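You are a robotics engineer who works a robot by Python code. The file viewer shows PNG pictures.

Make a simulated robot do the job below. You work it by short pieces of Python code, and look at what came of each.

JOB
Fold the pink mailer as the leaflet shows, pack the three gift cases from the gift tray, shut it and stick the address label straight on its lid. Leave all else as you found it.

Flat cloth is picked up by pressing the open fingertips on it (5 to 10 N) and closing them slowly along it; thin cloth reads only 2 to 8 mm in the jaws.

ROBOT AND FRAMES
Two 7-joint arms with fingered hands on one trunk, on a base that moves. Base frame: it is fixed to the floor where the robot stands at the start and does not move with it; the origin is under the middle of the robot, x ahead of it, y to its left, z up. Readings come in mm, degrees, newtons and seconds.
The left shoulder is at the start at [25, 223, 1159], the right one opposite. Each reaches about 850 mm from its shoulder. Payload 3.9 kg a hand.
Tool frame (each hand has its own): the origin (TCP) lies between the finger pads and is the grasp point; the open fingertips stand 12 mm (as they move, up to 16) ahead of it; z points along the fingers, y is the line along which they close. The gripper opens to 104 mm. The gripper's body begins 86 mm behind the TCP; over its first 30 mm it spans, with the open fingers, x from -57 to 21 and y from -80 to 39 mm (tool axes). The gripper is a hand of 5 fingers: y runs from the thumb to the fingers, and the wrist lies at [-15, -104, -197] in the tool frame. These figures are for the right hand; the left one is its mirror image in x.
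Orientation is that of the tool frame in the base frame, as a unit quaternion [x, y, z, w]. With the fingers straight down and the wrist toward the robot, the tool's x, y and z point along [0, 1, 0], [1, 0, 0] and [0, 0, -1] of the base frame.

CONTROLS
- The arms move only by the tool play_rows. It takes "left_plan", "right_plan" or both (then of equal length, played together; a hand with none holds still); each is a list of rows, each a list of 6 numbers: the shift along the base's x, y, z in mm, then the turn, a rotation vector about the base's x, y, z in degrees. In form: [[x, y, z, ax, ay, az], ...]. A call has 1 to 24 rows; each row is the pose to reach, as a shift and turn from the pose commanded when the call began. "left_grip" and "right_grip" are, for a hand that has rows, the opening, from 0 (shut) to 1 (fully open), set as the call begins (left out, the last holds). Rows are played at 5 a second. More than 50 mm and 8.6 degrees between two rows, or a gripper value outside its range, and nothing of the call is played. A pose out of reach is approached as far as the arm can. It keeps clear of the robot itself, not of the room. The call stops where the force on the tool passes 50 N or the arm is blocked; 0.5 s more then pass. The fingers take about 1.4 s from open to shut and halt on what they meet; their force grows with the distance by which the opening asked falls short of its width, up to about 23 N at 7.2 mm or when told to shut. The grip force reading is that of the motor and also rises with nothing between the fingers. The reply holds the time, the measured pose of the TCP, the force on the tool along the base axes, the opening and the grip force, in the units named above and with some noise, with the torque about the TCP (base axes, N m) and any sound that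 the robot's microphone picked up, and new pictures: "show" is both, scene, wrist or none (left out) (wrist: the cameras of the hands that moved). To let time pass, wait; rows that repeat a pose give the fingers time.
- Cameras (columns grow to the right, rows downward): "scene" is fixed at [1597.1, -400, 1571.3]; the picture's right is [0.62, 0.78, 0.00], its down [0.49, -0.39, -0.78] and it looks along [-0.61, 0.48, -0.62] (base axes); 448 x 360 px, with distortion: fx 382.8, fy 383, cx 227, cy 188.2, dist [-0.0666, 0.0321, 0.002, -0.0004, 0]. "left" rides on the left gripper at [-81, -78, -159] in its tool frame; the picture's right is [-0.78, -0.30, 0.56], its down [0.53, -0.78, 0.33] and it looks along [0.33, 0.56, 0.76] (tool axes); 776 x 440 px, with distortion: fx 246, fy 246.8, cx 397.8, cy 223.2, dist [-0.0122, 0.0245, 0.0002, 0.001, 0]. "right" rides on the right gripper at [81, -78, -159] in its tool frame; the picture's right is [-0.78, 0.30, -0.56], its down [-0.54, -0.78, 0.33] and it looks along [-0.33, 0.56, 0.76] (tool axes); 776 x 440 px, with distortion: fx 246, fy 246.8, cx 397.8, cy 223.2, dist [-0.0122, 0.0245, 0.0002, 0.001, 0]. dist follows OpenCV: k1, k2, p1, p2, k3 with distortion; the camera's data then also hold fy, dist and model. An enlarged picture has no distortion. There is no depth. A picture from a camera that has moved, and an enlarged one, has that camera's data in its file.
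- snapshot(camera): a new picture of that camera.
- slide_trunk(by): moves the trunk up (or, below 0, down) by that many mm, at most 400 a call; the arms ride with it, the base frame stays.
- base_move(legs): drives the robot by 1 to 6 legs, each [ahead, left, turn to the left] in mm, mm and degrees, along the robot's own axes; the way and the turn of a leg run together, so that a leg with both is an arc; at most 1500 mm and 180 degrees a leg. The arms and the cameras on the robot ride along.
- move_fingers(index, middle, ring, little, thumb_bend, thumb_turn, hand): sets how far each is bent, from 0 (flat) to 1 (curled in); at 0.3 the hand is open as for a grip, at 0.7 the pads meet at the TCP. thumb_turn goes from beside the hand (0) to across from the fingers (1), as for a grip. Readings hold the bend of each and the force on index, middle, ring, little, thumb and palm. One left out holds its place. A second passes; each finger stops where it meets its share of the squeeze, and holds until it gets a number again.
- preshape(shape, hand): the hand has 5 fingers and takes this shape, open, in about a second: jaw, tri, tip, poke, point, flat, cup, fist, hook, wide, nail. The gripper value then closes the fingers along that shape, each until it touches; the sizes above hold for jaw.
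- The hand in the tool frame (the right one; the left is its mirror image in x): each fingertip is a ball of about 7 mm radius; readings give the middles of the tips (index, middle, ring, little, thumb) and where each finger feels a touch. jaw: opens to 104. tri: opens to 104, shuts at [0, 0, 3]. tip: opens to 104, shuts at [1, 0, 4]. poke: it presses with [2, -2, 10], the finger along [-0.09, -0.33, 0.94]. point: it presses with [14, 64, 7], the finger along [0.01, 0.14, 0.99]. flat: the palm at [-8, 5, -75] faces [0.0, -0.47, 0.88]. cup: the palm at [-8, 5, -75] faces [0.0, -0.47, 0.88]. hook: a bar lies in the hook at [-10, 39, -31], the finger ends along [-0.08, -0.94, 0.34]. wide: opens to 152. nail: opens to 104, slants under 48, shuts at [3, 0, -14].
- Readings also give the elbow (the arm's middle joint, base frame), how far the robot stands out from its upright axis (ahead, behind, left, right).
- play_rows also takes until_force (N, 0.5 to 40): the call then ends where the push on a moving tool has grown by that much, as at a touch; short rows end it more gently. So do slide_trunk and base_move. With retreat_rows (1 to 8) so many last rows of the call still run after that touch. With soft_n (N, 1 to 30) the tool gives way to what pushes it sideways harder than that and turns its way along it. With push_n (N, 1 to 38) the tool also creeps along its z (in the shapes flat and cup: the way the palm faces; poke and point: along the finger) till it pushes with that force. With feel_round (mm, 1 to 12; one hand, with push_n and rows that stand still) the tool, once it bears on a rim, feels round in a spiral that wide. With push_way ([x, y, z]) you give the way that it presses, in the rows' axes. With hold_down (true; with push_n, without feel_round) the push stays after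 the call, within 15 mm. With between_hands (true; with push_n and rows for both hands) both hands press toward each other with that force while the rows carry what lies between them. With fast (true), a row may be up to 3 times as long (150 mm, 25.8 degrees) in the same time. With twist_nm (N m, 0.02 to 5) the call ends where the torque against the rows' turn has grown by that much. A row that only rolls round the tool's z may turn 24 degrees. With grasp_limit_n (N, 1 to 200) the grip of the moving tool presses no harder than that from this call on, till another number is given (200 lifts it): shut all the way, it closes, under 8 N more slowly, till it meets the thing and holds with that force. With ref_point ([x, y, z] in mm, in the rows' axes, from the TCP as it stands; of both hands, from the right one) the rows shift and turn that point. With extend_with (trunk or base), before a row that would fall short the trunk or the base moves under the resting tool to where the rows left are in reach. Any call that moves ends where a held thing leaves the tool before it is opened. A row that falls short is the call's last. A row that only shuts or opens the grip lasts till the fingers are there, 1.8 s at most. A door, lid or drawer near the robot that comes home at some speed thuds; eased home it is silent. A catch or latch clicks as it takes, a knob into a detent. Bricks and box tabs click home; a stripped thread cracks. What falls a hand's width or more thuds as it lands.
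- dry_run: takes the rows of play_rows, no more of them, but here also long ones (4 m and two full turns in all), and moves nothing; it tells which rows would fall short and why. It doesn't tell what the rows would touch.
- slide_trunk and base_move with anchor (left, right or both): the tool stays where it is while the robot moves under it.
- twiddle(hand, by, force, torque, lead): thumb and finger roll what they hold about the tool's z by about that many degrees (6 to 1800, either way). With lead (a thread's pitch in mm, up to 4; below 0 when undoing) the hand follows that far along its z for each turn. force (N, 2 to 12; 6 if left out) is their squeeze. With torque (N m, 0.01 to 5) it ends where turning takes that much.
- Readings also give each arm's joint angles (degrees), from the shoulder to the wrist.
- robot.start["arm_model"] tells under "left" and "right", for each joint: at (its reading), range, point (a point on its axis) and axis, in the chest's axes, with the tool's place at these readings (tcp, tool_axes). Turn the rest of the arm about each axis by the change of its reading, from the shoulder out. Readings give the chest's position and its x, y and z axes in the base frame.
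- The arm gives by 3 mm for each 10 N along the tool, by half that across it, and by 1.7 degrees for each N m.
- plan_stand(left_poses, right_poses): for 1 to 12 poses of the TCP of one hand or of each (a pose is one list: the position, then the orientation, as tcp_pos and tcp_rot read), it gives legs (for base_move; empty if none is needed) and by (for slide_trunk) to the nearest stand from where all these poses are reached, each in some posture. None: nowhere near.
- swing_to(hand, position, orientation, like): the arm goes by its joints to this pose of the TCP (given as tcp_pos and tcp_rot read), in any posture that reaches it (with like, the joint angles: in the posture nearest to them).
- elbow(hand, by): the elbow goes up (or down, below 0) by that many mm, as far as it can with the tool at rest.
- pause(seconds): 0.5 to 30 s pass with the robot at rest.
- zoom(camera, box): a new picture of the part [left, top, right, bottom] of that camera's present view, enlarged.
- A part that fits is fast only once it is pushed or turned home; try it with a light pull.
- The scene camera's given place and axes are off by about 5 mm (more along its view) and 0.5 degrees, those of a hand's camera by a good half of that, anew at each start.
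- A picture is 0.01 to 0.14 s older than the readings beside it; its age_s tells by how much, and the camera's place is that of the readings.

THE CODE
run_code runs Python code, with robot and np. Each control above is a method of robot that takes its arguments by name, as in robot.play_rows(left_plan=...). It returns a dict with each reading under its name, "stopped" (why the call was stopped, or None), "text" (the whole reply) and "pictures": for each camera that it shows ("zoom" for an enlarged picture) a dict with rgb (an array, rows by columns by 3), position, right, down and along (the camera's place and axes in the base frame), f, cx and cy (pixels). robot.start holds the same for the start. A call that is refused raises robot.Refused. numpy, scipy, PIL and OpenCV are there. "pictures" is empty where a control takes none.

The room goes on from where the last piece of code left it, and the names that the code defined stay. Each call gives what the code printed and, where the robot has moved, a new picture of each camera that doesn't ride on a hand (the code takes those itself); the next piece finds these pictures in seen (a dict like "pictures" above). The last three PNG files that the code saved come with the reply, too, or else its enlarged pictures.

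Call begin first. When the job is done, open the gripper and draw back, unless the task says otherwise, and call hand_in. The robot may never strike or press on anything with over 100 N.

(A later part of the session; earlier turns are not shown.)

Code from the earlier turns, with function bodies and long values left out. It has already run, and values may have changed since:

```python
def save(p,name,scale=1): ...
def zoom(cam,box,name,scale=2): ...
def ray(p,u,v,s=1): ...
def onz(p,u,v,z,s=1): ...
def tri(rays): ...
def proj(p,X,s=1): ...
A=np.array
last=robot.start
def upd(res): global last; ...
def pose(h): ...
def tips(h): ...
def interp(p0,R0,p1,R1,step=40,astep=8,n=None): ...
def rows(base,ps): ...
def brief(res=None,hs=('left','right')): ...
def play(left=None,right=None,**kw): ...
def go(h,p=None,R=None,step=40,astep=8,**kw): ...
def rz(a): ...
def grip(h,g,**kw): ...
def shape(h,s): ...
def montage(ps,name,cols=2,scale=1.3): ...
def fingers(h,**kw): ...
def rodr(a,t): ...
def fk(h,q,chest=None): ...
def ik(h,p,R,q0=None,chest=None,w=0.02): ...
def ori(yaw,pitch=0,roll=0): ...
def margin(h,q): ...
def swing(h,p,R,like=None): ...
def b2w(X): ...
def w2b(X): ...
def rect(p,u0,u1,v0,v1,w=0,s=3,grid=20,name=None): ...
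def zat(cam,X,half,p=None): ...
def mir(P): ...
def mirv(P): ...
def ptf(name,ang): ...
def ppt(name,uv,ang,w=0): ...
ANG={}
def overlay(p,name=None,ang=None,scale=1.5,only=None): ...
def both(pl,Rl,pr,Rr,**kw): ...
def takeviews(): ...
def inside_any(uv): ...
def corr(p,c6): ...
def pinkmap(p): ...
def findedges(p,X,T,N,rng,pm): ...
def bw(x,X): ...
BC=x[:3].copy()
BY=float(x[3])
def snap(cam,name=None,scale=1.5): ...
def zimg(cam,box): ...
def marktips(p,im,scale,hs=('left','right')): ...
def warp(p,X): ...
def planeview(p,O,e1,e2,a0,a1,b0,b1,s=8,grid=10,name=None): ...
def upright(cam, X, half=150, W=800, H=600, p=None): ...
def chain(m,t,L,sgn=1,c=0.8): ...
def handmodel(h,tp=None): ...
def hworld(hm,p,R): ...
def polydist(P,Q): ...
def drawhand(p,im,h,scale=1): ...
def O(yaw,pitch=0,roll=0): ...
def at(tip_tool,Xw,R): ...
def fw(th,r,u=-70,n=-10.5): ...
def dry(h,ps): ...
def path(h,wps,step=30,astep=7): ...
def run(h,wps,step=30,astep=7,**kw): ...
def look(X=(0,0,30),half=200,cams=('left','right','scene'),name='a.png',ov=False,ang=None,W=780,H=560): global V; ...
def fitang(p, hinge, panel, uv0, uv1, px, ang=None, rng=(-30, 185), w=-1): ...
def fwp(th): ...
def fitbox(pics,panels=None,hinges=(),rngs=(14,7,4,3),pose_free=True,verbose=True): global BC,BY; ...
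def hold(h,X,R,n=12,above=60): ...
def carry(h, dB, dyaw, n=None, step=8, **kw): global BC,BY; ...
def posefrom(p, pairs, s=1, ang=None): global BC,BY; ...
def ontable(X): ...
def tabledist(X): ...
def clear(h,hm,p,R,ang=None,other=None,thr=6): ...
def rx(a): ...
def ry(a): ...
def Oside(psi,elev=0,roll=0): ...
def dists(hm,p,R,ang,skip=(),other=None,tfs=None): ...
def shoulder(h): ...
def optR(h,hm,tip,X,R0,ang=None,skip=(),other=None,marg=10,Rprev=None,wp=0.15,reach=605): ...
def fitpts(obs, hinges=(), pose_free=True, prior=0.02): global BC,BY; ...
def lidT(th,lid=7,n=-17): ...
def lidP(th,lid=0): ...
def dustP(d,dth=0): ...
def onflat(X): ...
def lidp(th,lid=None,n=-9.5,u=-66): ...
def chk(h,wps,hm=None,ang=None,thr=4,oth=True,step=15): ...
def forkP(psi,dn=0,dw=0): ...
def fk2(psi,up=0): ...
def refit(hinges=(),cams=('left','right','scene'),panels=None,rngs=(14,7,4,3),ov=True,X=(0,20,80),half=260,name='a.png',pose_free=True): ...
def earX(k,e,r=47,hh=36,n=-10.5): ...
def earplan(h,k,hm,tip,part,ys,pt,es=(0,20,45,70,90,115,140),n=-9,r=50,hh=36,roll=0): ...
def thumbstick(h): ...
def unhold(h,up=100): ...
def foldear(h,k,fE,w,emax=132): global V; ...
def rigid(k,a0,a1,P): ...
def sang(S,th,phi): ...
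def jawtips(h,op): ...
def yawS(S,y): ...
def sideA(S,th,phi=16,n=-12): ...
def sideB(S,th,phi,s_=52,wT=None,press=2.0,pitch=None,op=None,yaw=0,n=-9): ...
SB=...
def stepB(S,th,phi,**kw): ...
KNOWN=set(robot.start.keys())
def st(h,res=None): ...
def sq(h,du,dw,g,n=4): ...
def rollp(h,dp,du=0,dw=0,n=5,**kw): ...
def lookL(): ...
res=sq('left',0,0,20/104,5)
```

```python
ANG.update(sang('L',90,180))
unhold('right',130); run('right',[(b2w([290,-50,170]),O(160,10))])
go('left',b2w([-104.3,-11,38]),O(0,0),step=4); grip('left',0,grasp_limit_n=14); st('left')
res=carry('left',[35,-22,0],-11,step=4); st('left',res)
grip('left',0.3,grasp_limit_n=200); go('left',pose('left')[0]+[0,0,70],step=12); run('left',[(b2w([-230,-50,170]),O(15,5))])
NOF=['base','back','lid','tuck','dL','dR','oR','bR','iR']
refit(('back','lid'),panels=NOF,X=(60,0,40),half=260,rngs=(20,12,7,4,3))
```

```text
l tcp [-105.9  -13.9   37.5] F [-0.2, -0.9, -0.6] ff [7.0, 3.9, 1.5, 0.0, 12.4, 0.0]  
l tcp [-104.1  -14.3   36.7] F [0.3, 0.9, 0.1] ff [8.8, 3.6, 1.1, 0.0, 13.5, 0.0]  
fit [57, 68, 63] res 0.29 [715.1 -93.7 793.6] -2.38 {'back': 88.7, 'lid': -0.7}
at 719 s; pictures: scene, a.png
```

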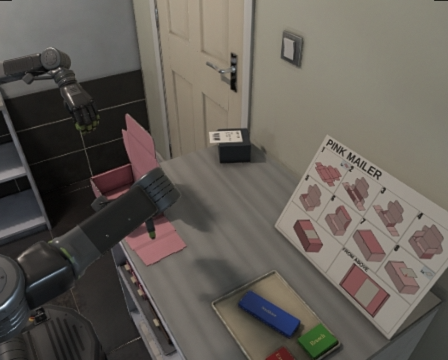

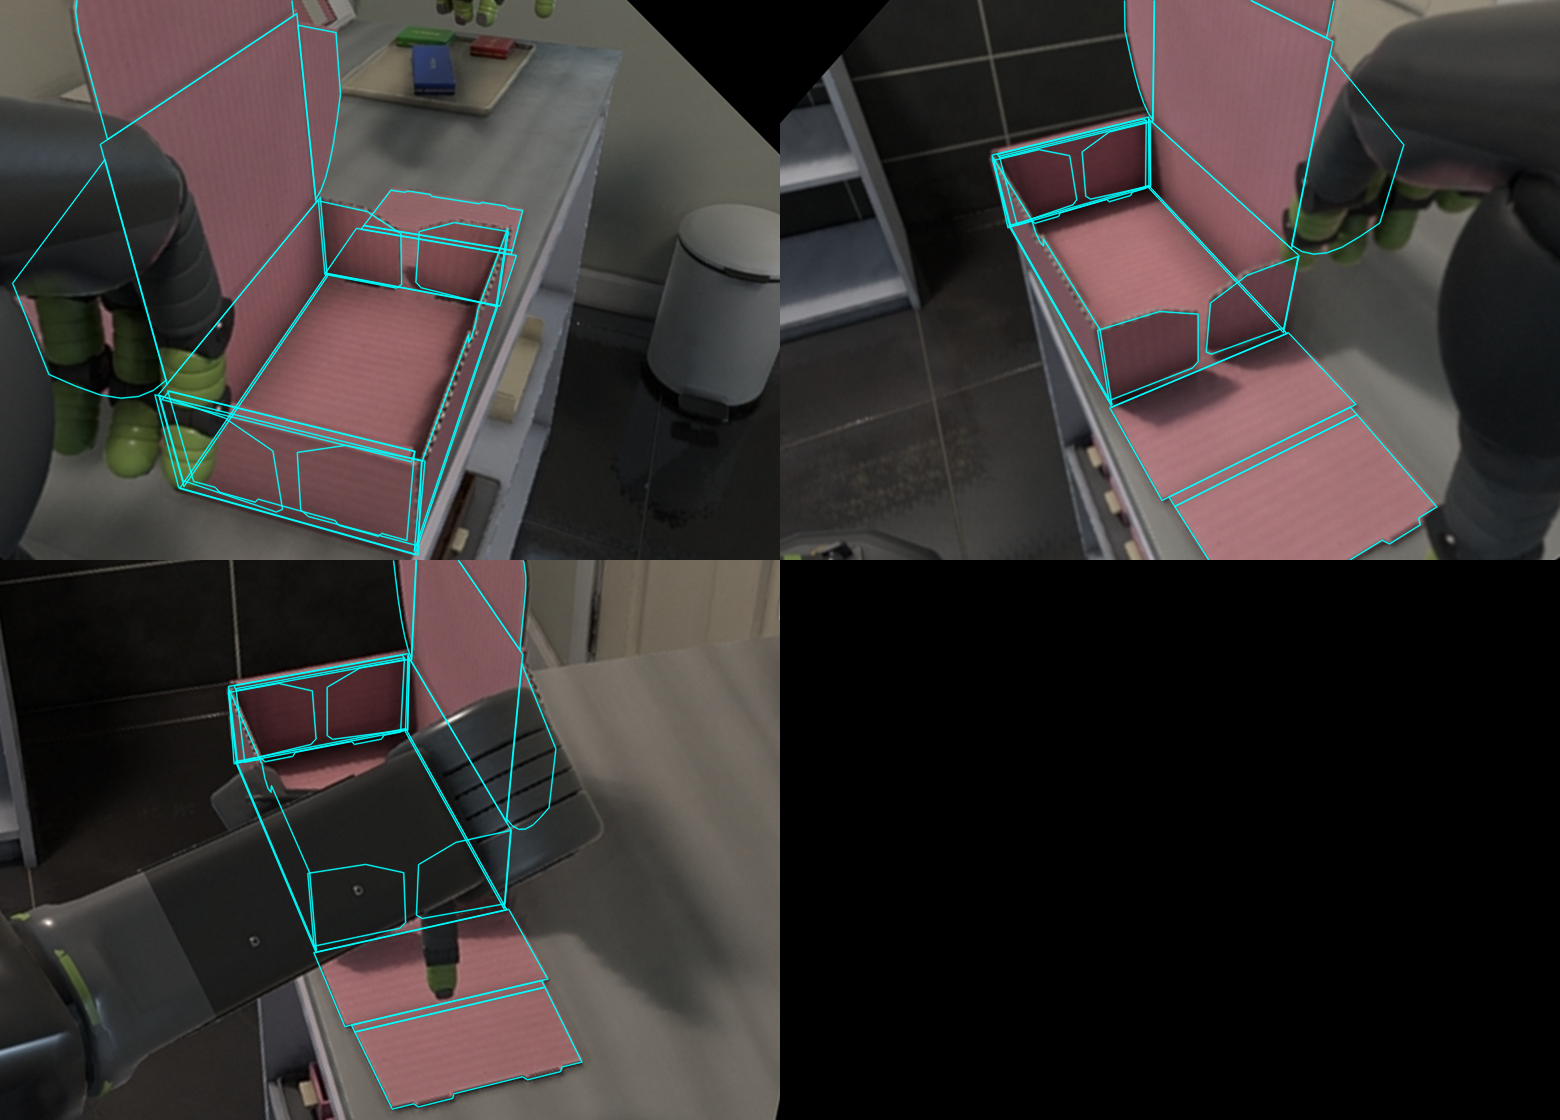

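```python
shape('right','point'); upd(robot.pause(seconds=2)); PI=A(last['right_fingertips'][0]); R=O(135,18); X=b2w([215,45,7])
w=[(at(PI,X+[0,0,60],R),R),(at(PI,X+[0,0,10],R),R)]; chk('right',w+[(at(PI,X,R),R)]); run('right',w)
res=go('right',at(PI,X-[0,0,6],R),R,step=2,until_force=2); st('right',res); print(last['right_touch'])
p,R_=pose('right'); res=play(right=interp(p,R_,p+[10,-62,0],R_,step=4),push_n=3,push_way=[0,0,-1]); st('right',res)
go('right',pose('right')[0]+[0,0,25],step=8); run('right',[(b2w([300,-70,170]),O(150,10))])
BY-=10; BC[1]-=15
refit((),panels=NOF,X=(60,0,40),half=260,rngs=(30,20,12,7,4,3))
```

```text
13 / 14 [265.7  13.  -11.8] index/iR:0 index/table:2
every row is in reach
r tcp [266.6  12.2 -14.6] F [0.5, 0.4, 2.0] ff [1.5, 0.1, 0.0, 0.0, 0.1, 0.0]  
[[13.8, 61.8, 5.0], None, None, None, None]
r tcp [277.  -48.8 -15.1] F [0.1, 0.7, 3.0] ff [3.3, 0.0, 0.0, 0.0, 0.0, 0.1]  
fit [69, 83, 72] res 0.31 [ 722.4 -111.   793.6] -13.51 {}
at 734 s; pictures: scene, a.png
```

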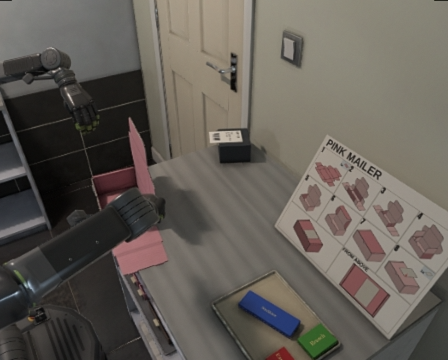

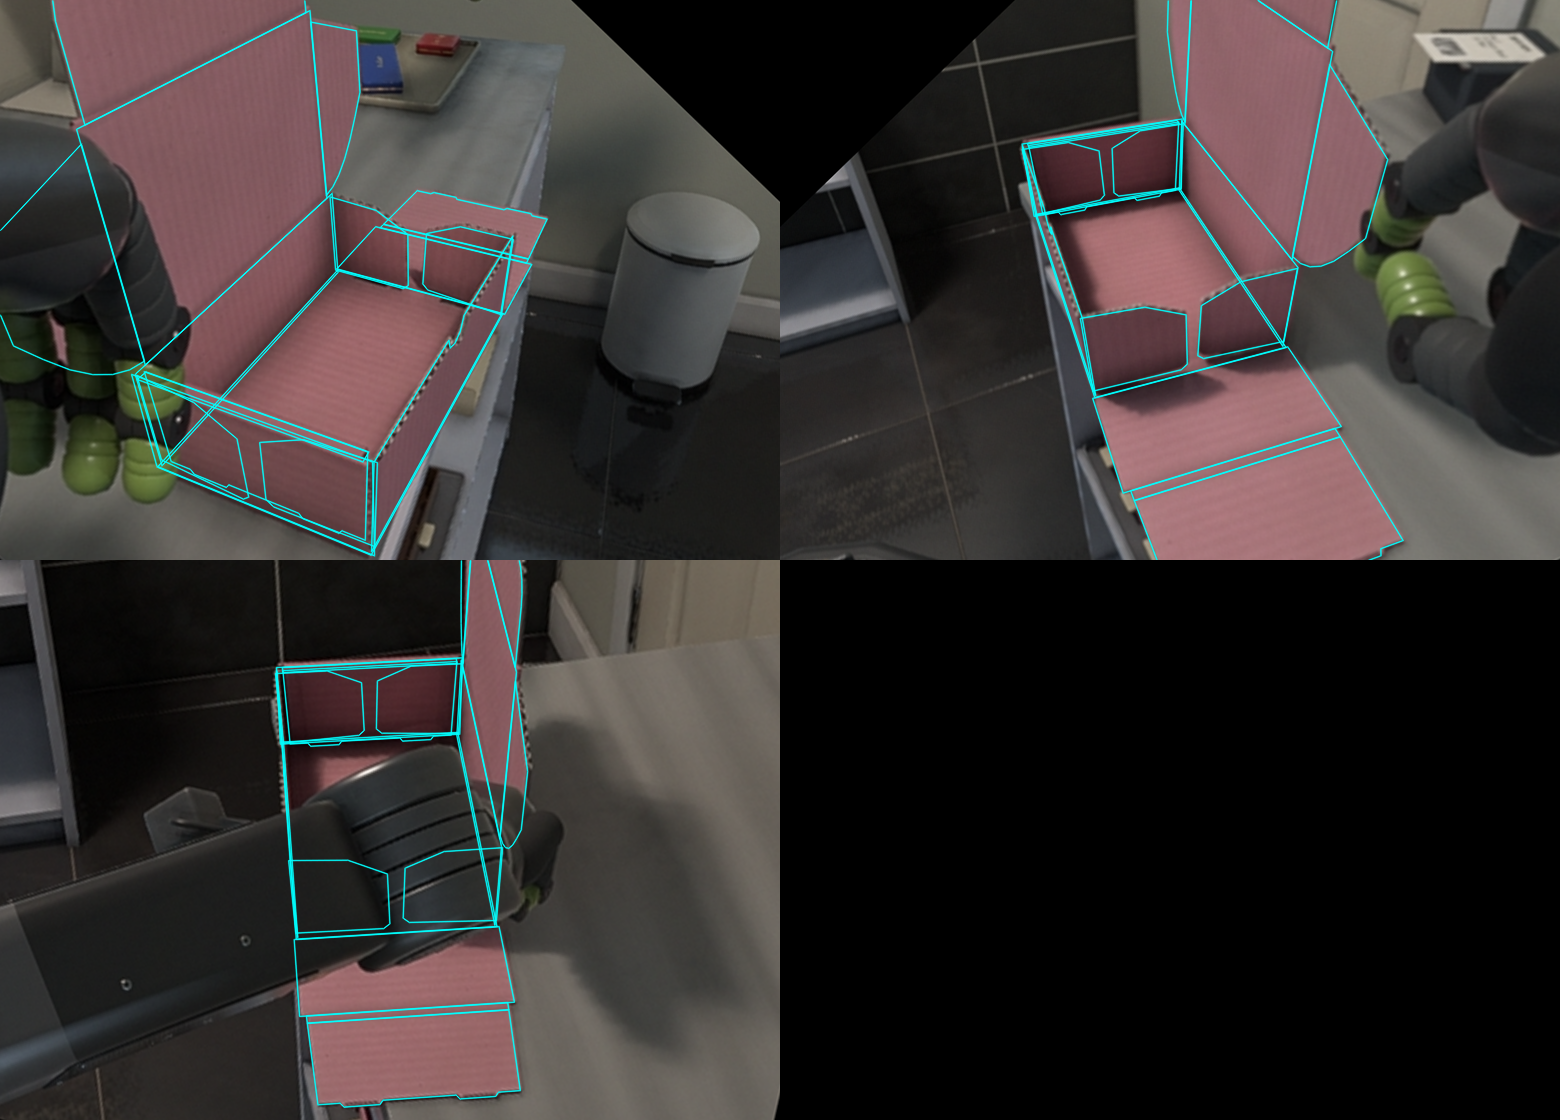

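```python
shape('right','jaw'); grip('left',0.9); HP=(b2w([-90,-10,10]),O(10,-3)); w=[(HP[0]+[0,0,130],HP[1]),(HP[0]+[0,0,75],HP[1])]; chk('left',w+[HP]); run('left',w); hold('left',*HP,n=18,above=75); oth=(handmodel('left'),*pose('left'))
print(last['left_touch'],w2b(tips('left')))
hmR=handmodel('right'); THR=A(last['right_fingertips'][4]); print(last['right_fingertips'])
def sideAR(th,phi=16,n=-13):
    X=b2w(ppt('iR',(np.interp(th,[0,30],[231,234]),np.interp(th,[0,15,60],[-46,-44,-18])),{**ANG,**sang('R',th,phi*min(1,th/25))},n)); R=O(np.interp(th,[0,20,70],[122,130,168]),np.interp(th,[0,80],[56,50])); return at(THR,X,R),R
for th in (0,15,30,50,70,86): print(th,clear('right',hmR,*sideAR(th),sang('R',th,16*min(1,th/25)),oth))
p,R=sideAR(0,n=-30); d=rz(122+BY).apply([45,0,0]); w=[(p-d+[0,0,90],R),(p-d,R),(p,R)]; chk('right',w)
dry('right',w+[sideAR(t) for t in range(0,81,20)]+[sideB('R',a,b,**k)[0] for a,b,k in SB])
```

```text
19 / 20 [-90. -10.  10.] index/base:-4 middle/base:-4 ring/base:0 index/table:-2 middle/table:-2 ring/table:2 thumb/table:4
every row is in reach
l tcp [-88.8  -8.6  11.4] F [-4.6, -3.2, 18.6] ff [0.0, 18.7, 0.0, 0.0, 0.0, 0.0]  
[None, [7.9, 54.9, 12.7], None, None, None] [[ -35.7   -5.3    6.5]
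 [ -38.1   10.5    6.9]
 [ -40.7   28.5   11.1]
 [ -45.2   42.5   27.6]
 [-143.   -17.3    8.7]]
[[6.0, 58.9, 2.5], [-10.7, 58.2, 3.9], [-28.6, 58.6, 0.6], [-43.0, 56.6, -19.6], [-0.1, -60.0, 0.7]]
0 thumbM/iR:-7 thumb/iR:-9
15 thumbM/iR:-9 thumb/iR:-9
30 thumbM/iR:-1 thumb/iR:-1
50 thumb/iR:3
70 thumb/iR:3
86 thumb/iR:3
   21 / 22 [213.4 -18.1  20.1] thumbM/iR:-3 thumb/iR:2
every row is in reach
every row is in reach
at 744 s; pictures: scene
```

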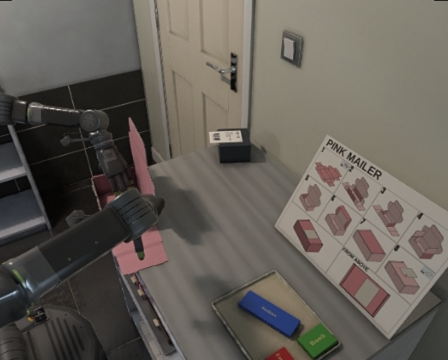

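```python
p,R=sideAR(0,n=-40); w=[(p-d+[0,0,100],R),(p-d,R),(p,R)]
st('right',run('right',w[:2])); st('right',run('right',w[2:],step=10))
for t,n in ((0,-20),(15,-19),(30,-15),(50,-12)): st('right',run('right',[sideAR(max(t-8,0),n=n-3),sideAR(t,n=n)],step=6))
look((130,0,60),170,ov=True,ang={**ANG,**sang('R',50,16)})
```

```text
r tcp [237.1 -54.8  10.8] F [0.8, 0.1, -1.1] ff [0.0, 0.1, 0.0, 0.0, 0.1, 0.0]  
r tcp [213.1 -18.8   9.5] F [-0.2, -0.4, 0.3] ff [0.0, 0.0, 0.1, 0.0, 0.2, 0.0]  
r tcp [213.6 -16.1  30.1] F [0.0, 0.2, -0.5] ff [0.0, 0.0, 0.0, 0.0, 0.1, 0.0]  
r tcp [211.9 -18.5  71.3] F [0.1, -0.9, -0.7] ff [0.0, 0.1, 0.0, 0.1, 1.0, 0.0]  
r tcp [191.  -10.9 114.9] F [1.4, -0.5, -0.1] ff [0.1, 0.0, 0.0, 0.1, 1.1, 0.0]  
r tcp [155.6  -7.6 146. ] F [1.0, -1.1, 0.0] ff [0.0, 0.0, 0.0, 0.0, 1.0, 0.0]
at 761 s; pictures: scene, a.png
```

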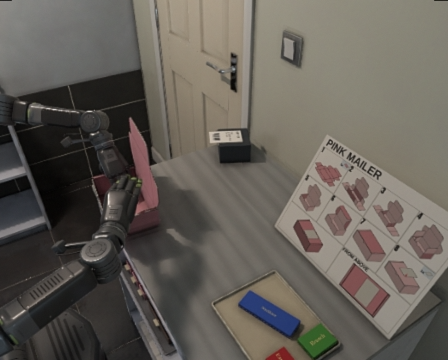

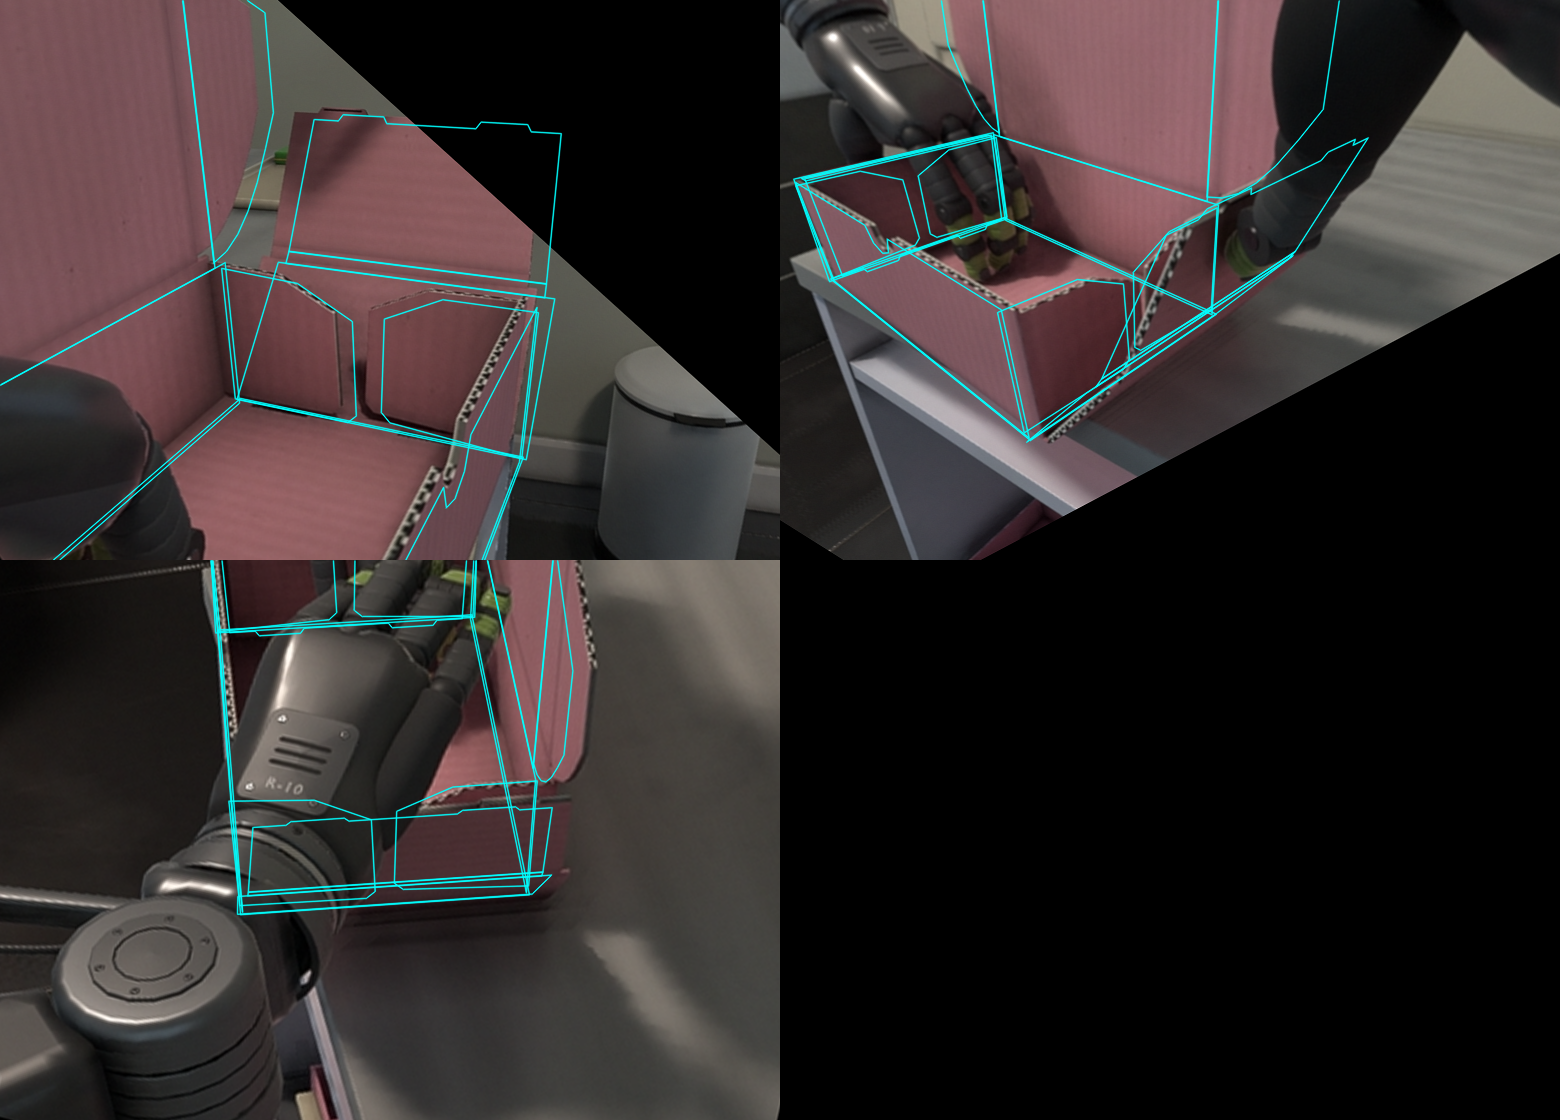

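```python
ANG.update(sang('R',50,16)); l_,r_,s_=V['left'],V['right'],V['scene']
fitpts([(l_,(294,113),'iR',(250.5,60.8)),(l_,(527,298),'front',(105,-134.7)),(l_,(203,257),'back',(105,135.5)),(l_,(221,396),'base',(105,66.6)),(r_,(1019-780,312),'front',(105,-134.7)),(r_,(1048-780,441),'base',(107.5,-66.6)),(r_,(797-780,181),'front',(-105,-134.7)),(r_,(1186-780,229),'iR',(250.5,-60.8)),(s_,(571,237),'iR',(250.5,60.8)),(s_,(570,310),'oR',(177.3,68))],('oR','iR'))
for t in (62,74,86): st('right',run('right',[sideAR(t-6,n=-11),sideAR(t,n=-11)],step=5))
a=upright('left',b2w([100,0,80]),150); a2=upright('scene',b2w([100,0,80]),170)
st('right',run('right',[sideAR(t,n=-14) for t in (76,66,56,46,40)],step=8))
p,R=pose('right'); st('right',run('right',[(p+rz(BY).apply([110,-8,-15]),O(166,56))],step=20,right_grip=70/104))
montage([{'rgb':overlay(x,ang={**ANG,**sang('R',86,16)},scale=1)} for x in (a,a2)],'b.png',2,1)
ANG.update(sang('R',60,4)); look((110,0,70),170,ov=True)
```

```text
res [1.5 2.3 3.9 2.1 2.4 2.1 1.7 2.6 0.5 0.6] [ 724.7 -108.6  793.6] -11.6 {'oR': 50.6, 'iR': 9.6}
r tcp [125.5  -7.6 161.6] F [-0.8, -0.4, 0.1] ff [0.1, 0.0, 0.0, 0.0, 0.6, 0.0]  
r tcp [101.6  -9.9 169. ] F [0.8, 0.0, 0.0] ff [0.0, 0.0, 0.0, 0.0, 0.5, 0.0]  
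r tcp [ 74.7 -10.5 173.4] F [0.7, 0.0, -0.1] ff [0.0, 0.0, 0.0, 0.1, 0.7, 0.0]  
r tcp [174.3  -8.6 132. ] F [0.3, -0.2, 0.2] ff [0.1, 0.0, 0.0, 0.0, 0.0, 0.0]  
r tcp [283.7 -16.6 116.2] F [0.1, 0.0, 1.3] ff [0.0, 0.1, 0.1, 0.1, 0.1, 0.0]
at 777 s; pictures: scene, b.png, a.png
```

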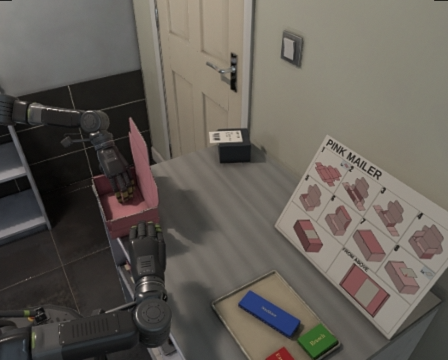

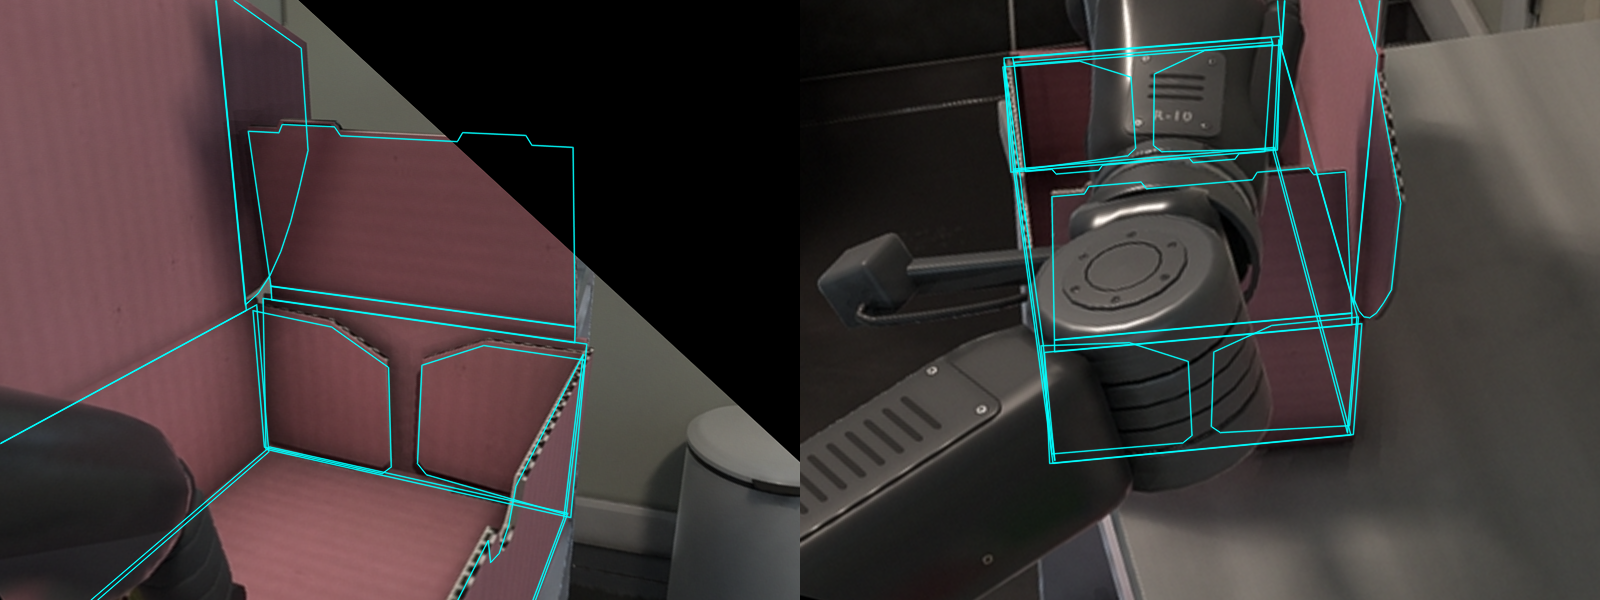

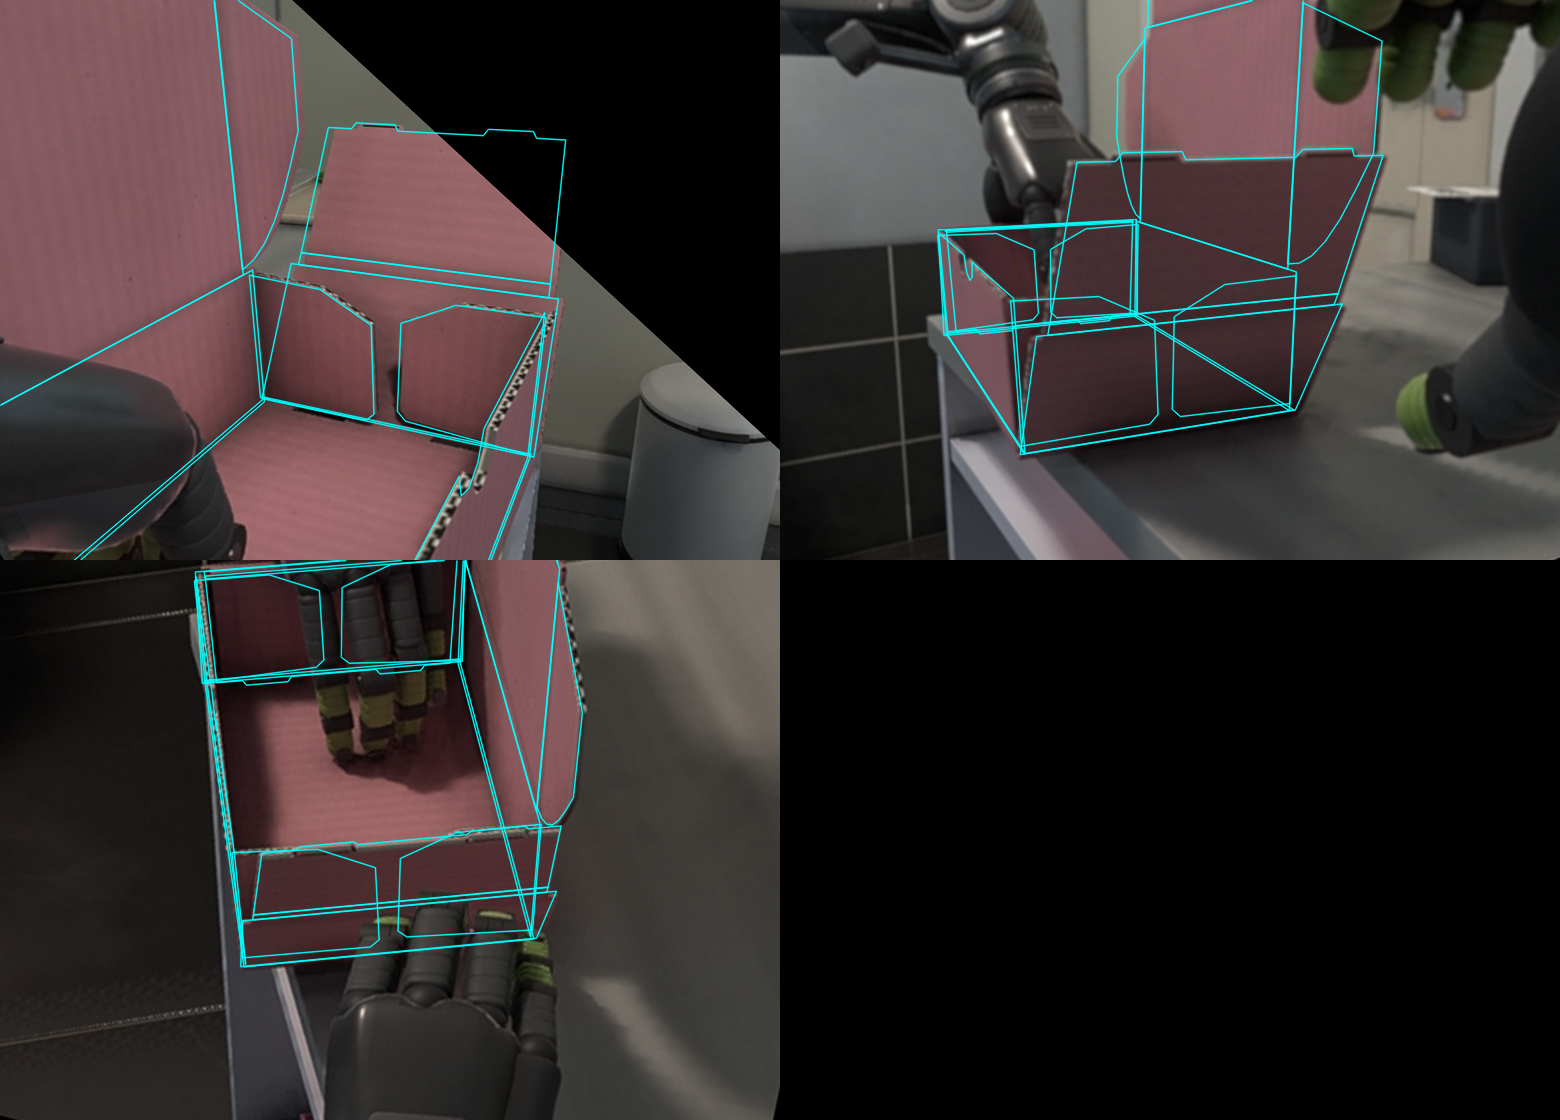

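```python
oth=(handmodel('left'),*pose('left'))
for th,phi,kw in SB[1:]:
    P,op,pt=sideB('R',th,phi,**kw); s=clear('right',handmodel('right',jawtips('right',op)),*P,sang('R',th,phi),oth,thr=-2.5)
    if s: print(th,phi,s)
P=sideB('R',60,3,pitch=55,op=70,yaw=13,n=-35)[0]; P2=sideB('R',60,3,pitch=55,op=70,yaw=13,n=-10)[0]; chk('right',[P,P2])
st('right',run('right',[P],step=15)); st('right',run('right',[P2],step=6))
stepB('R',72,12,pitch=55,op=70,yaw=11); stepB('R',88,20,pitch=54,op=70,yaw=8); stepB('R',90,40,pitch=52,op=68,yaw=4)
pr_=2.0
for phi,kw in ((58,dict(wT=48)),(75,dict(wT=48)),(92,dict(wT=47)),(110,dict(wT=44)),(128,dict(wT=39))):
    res=stepB('R',90,phi,press=pr_,**kw); f=last['right_finger forces'][4]; pr_+=np.clip((3.5-f)*0.6,-2,1.2)
    if res['stopped'] or max(last['right_finger forces'])>14: break
print(pr_); look((90,0,50),130,ov=True,ang={**ANG,**sang('R',90,phi)})
```

```text
65 10 index/iR:-3
   7 / 8 [201.5 -16.9  74.7] indexM/iR:0 index/iR:-2 middleM/iR:0 middle/iR:1
every row is in reach
r tcp [224.7 -16.3  63.1] F [-0.3, 0.4, 0.5] ff [0.0, 0.0, 0.0, 0.0, 0.0, 0.0]  
r tcp [201.5 -17.2  74.7] F [0.7, -0.1, 0.4] ff [0.0, 0.3, 0.0, 0.0, 0.1, 0.1]  
72 12 70 71.5 r tcp [169.5 -17.7  89.9] F [0.7, -0.1, 0.3] ff [0.5, 0.0, 0.0, 0.0, 0.0, 0.1]  
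88 20 70 71.4 r tcp [126.9 -13.4  95.6] F [1.8, 0.0, 0.3] ff [1.3, 0.1, 0.0, 0.0, 0.1, 0.0]  
90 40 68 69.2 r tcp [106.  -12.8  89.4] F [2.3, 0.5, -0.3] ff [0.4, 1.3, 0.1, 0.1, 0.0, 0.0]  
90 58 63 64.5 r tcp [ 91.2 -10.8  80.4] F [2.3, 0.1, 0.2] ff [0.0, 1.9, 0.0, 0.0, 0.4, 0.1]  
90 75 59 56.4 r tcp [ 87.1 -12.1  76.1] F [3.3, -0.6, 1.7] ff [0.1, 1.9, 0.0, 0.0, 3.3, 0.0]  
90 92 55 53.8 r tcp [ 83.8 -10.7  68.4] F [3.5, -0.8, 2.9] ff [0.1, 1.7, 0.0, 0.0, 2.7, 0.1]  
90 110 49 49.2 r tcp [ 83.7 -10.4  56.9] F [4.0, -2.7, 4.2] ff [0.3, 0.9, 0.0, 0.0, 4.1, 0.0]  
90 128 42 43.5 r tcp [ 85.5 -10.7  45.5] F [5.9, -1.1, 5.3] ff [1.1, 0.8, 0.0, 0.0, 7.8, 0.0]  
1.4400000000000004
at 793 s; pictures: scene, a.png
```

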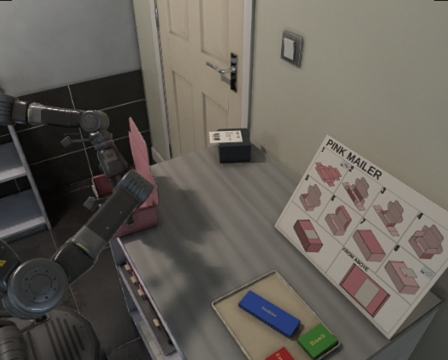

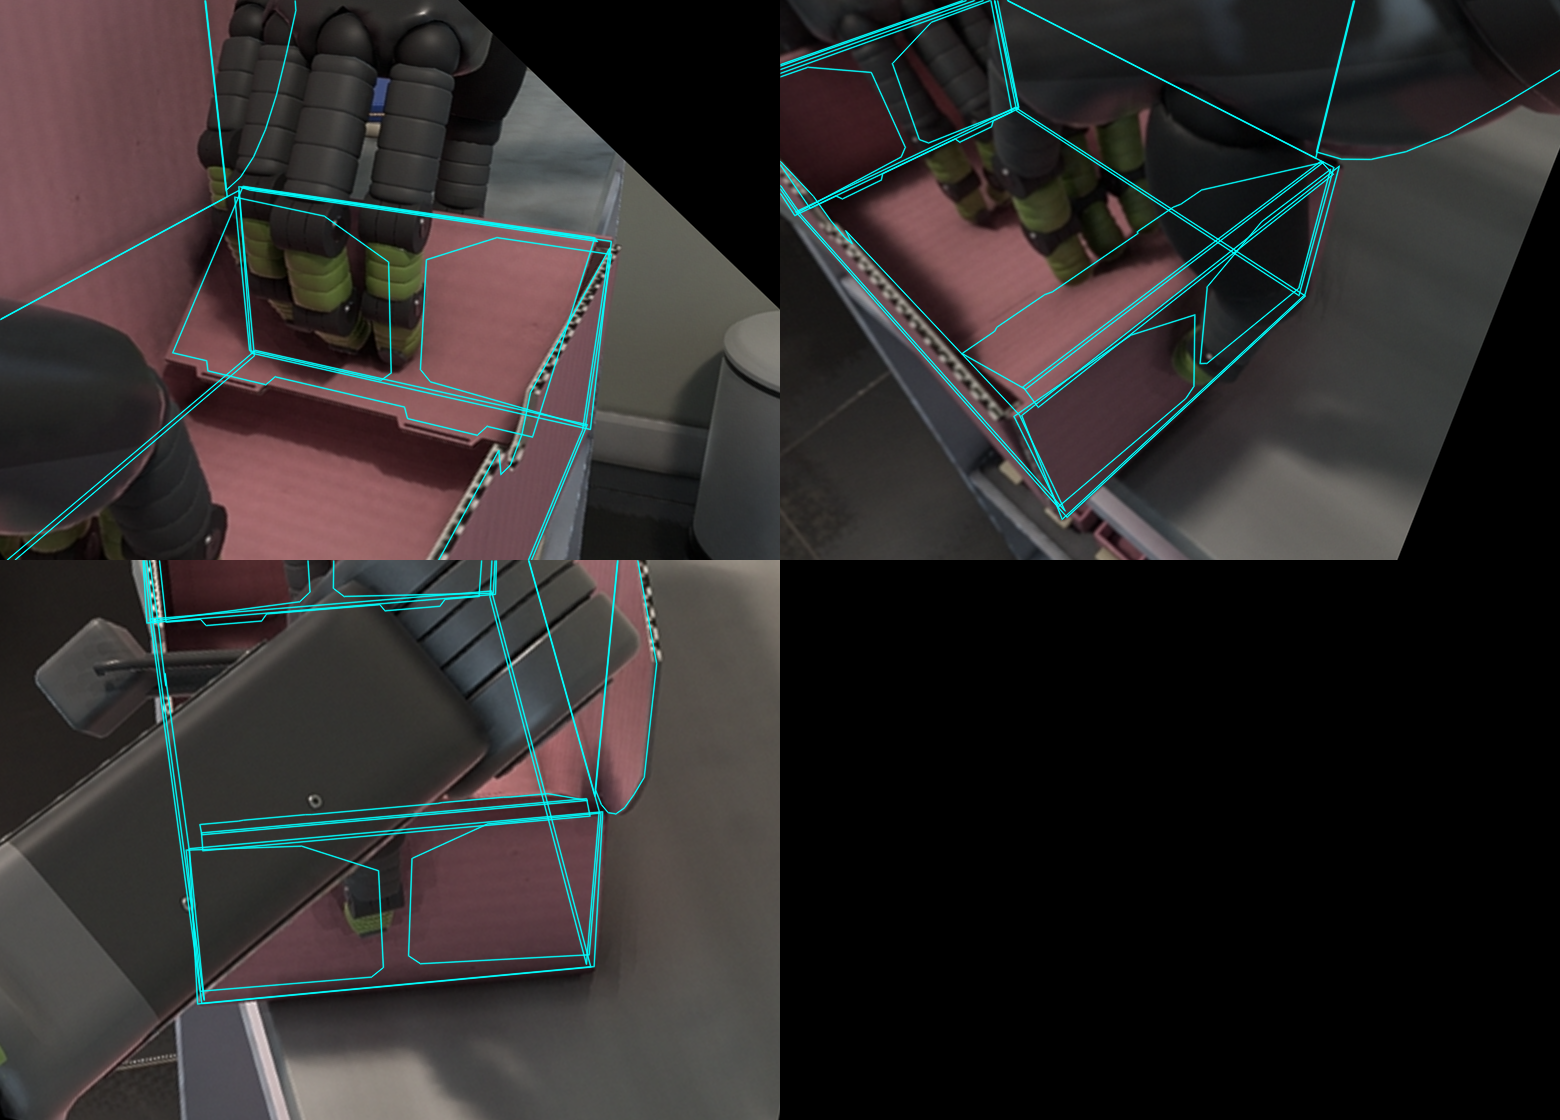

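```python
pr_=0.0
for phi,kw in ((145,dict(wT=34,s_=51)),(159,dict(wT=29,s_=49))):
    res=stepB('R',90,phi,press=pr_,**kw); f=last['right_finger forces'][4]; pr_+=np.clip((4.5-f)*0.6,-2,1.0)
sq('right',3.5,2,13/104)
for k in range(4):
    rollp('right',5,1.0 if last['right_contact_force'][0]>1.5 else 0,1.0,right_grip=0)
    if w2b(tips('right'))[1][0]>93.5: break
def lookR():
    o=[upright('right',b2w([104,-50,50]),55),upright('left',b2w([95,0,3]),75),upright('left',b2w([100,-55,50]),50),upright('scene',b2w([100,-10,40]),90)]
    montage(o,'a.png',2,1); print(w2b(tips('right')))
lookR()
```

```text
90 145 35 33.6 r tcp [90.1 -9.6 39.3] F [4.6, -1.0, 6.2] ff [1.5, 0.3, 0.0, 0.1, 5.4, 0.0]  
90 159 25 24.8 r tcp [ 96.1 -10.9  33.9] F [6.0, 0.2, 10.4] ff [3.3, 1.4, 0.3, 0.1, 10.3, 0.1]  
19.9 r tcp [ 98.3 -11.6  32.1] F [1.7, 2.1, 1.7] ff [9.6, 5.0, 2.3, 0.0, 18.5, 0.1]  
19.6 r tcp [100.  -12.6  31.5] F [5.0, 1.8, 0.4] ff [7.1, 3.5, 2.2, 0.0, 17.8, 0.0]  
13.4 r tcp [103.4 -12.6  30.5] F [7.4, -0.1, 0.0] ff [5.9, 3.7, 1.2, 0.0, 17.8, 0.0]  
[[ 92.3 -18.3  28.8]
 [ 93.6  -1.   29. ]
 [ 92.   15.2  33.1]
 [ 92.4  30.2  43.6]
 [113.3 -13.8  28.5]]
at 800 s; pictures: scene, a.png
```

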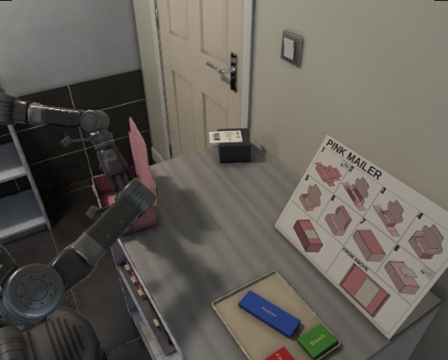

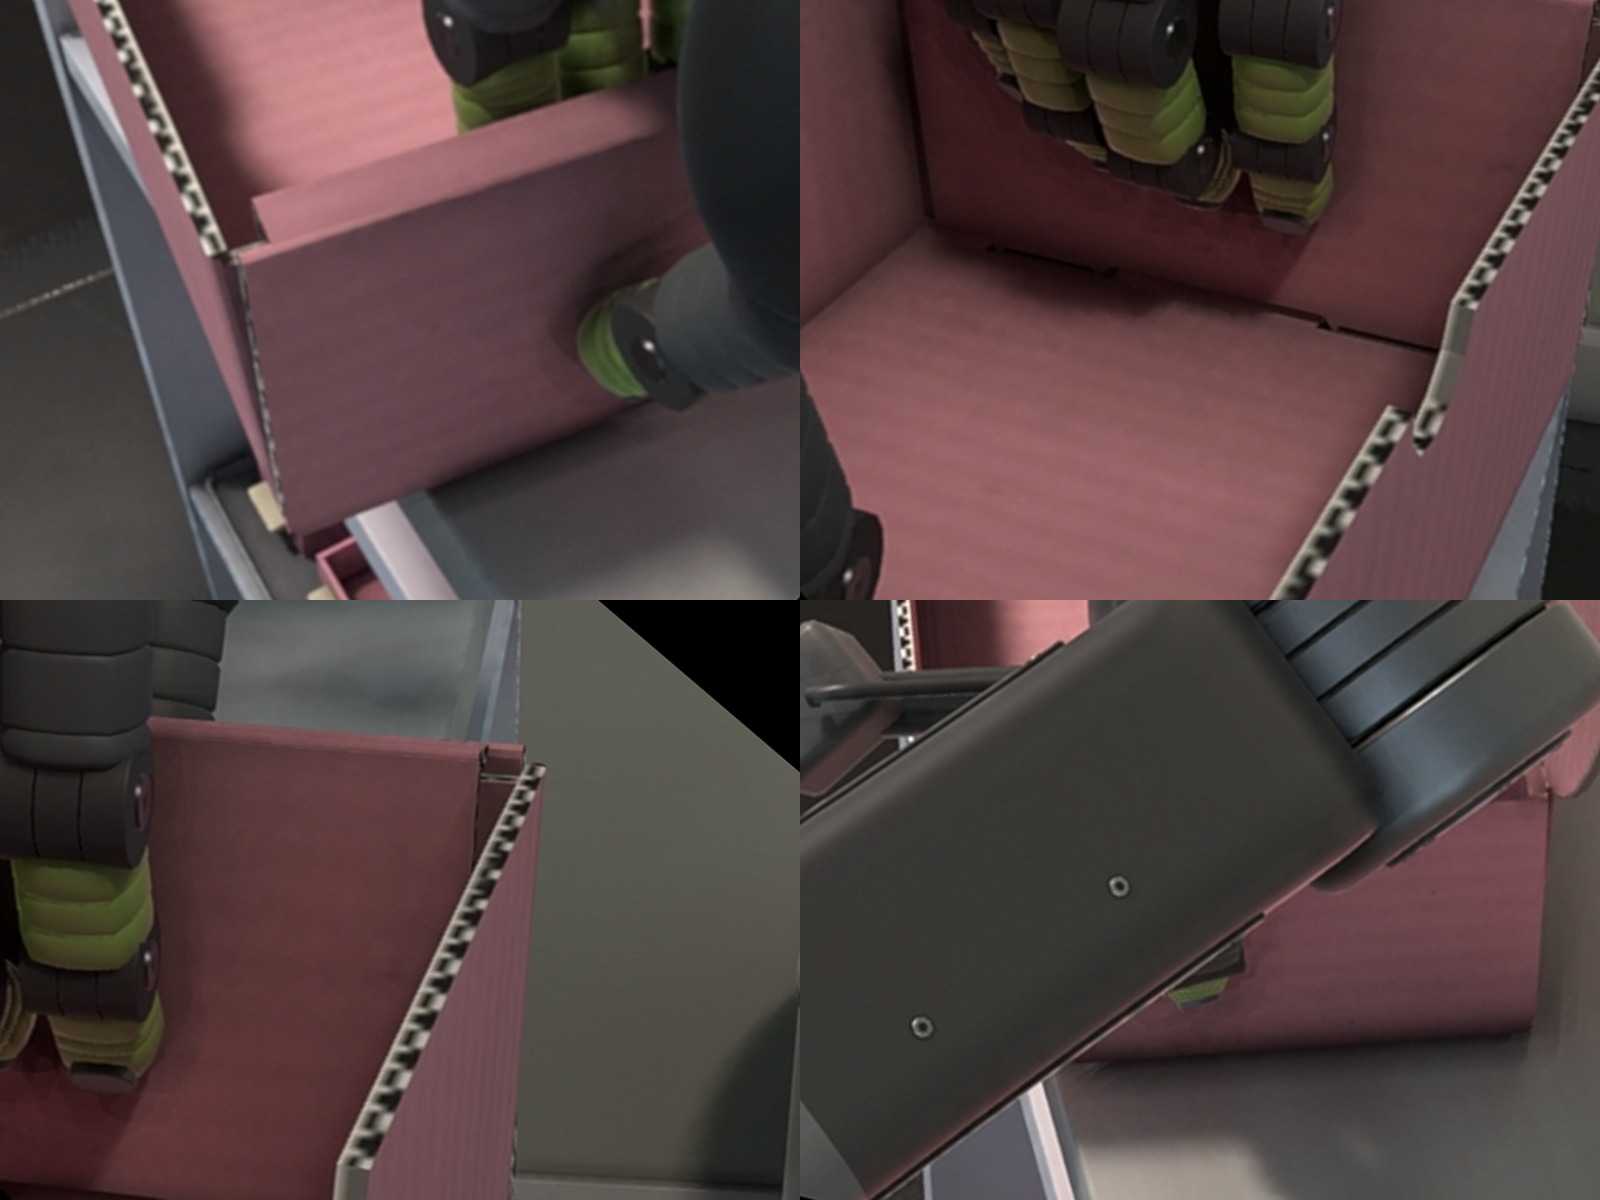

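```python
rollp('right',4,3,0.5,right_grip=0); print(w2b(tips('right'))[[0,1,4]])
for k in range(3): rollp('right',-5,0.3,-0.5,right_grip=0)
print(w2b(tips('right'))[[0,1,4]])
res=sq('right',0,0,20/104,5); upd(robot.pause(seconds=1)); st('right',last if False else None)
lookR()
```

```text
9.8 r tcp [105.6 -13.4  32.4] F [3.2, 0.4, -0.8] ff [7.3, 5.5, 2.4, 1.8, 19.5, 0.0]  
[[ 95.2 -18.3  31.1]
 [ 95.7  -1.8  31.7]
 [113.6 -13.9  29.3]]
9.8 r tcp [105.3 -13.2  32.5] F [1.8, -0.9, -0.1] ff [7.4, 5.1, 1.9, 1.1, 17.8, 0.0]  
6.7 r tcp [103.  -13.7  31.9] F [-1.5, 2.3, -0.6] ff [8.6, 7.4, 1.6, 0.6, 16.3, 0.0]  
7.4 r tcp [103.1 -13.5  31.7] F [-3.5, 3.3, 0.0] ff [10.0, 8.0, 1.9, 0.2, 16.4, 0.0]  
[[ 94.3 -20.3  26.9]
 [ 94.   -2.3  29.4]
 [114.  -14.7  30.4]]
22.6 r tcp [103.  -13.7  31.7] F [-0.2, -0.5, -0.5] ff [0.0, 0.1, 0.0, 0.1, 0.1, 0.1]  
r tcp [103.  -13.7  31.7] F [-0.2, 0.6, -0.1] ff [0.0, 0.0, 0.1, 0.1, 0.1, 0.0]  
[[ 85.7 -20.1  25.8]
 [ 85.9  -2.3  27.9]
 [ 84.5  14.   31.1]
 [ 83.   28.9  42.9]
 [121.8 -13.5  30. ]]
at 810 s; pictures: scene, a.png
```

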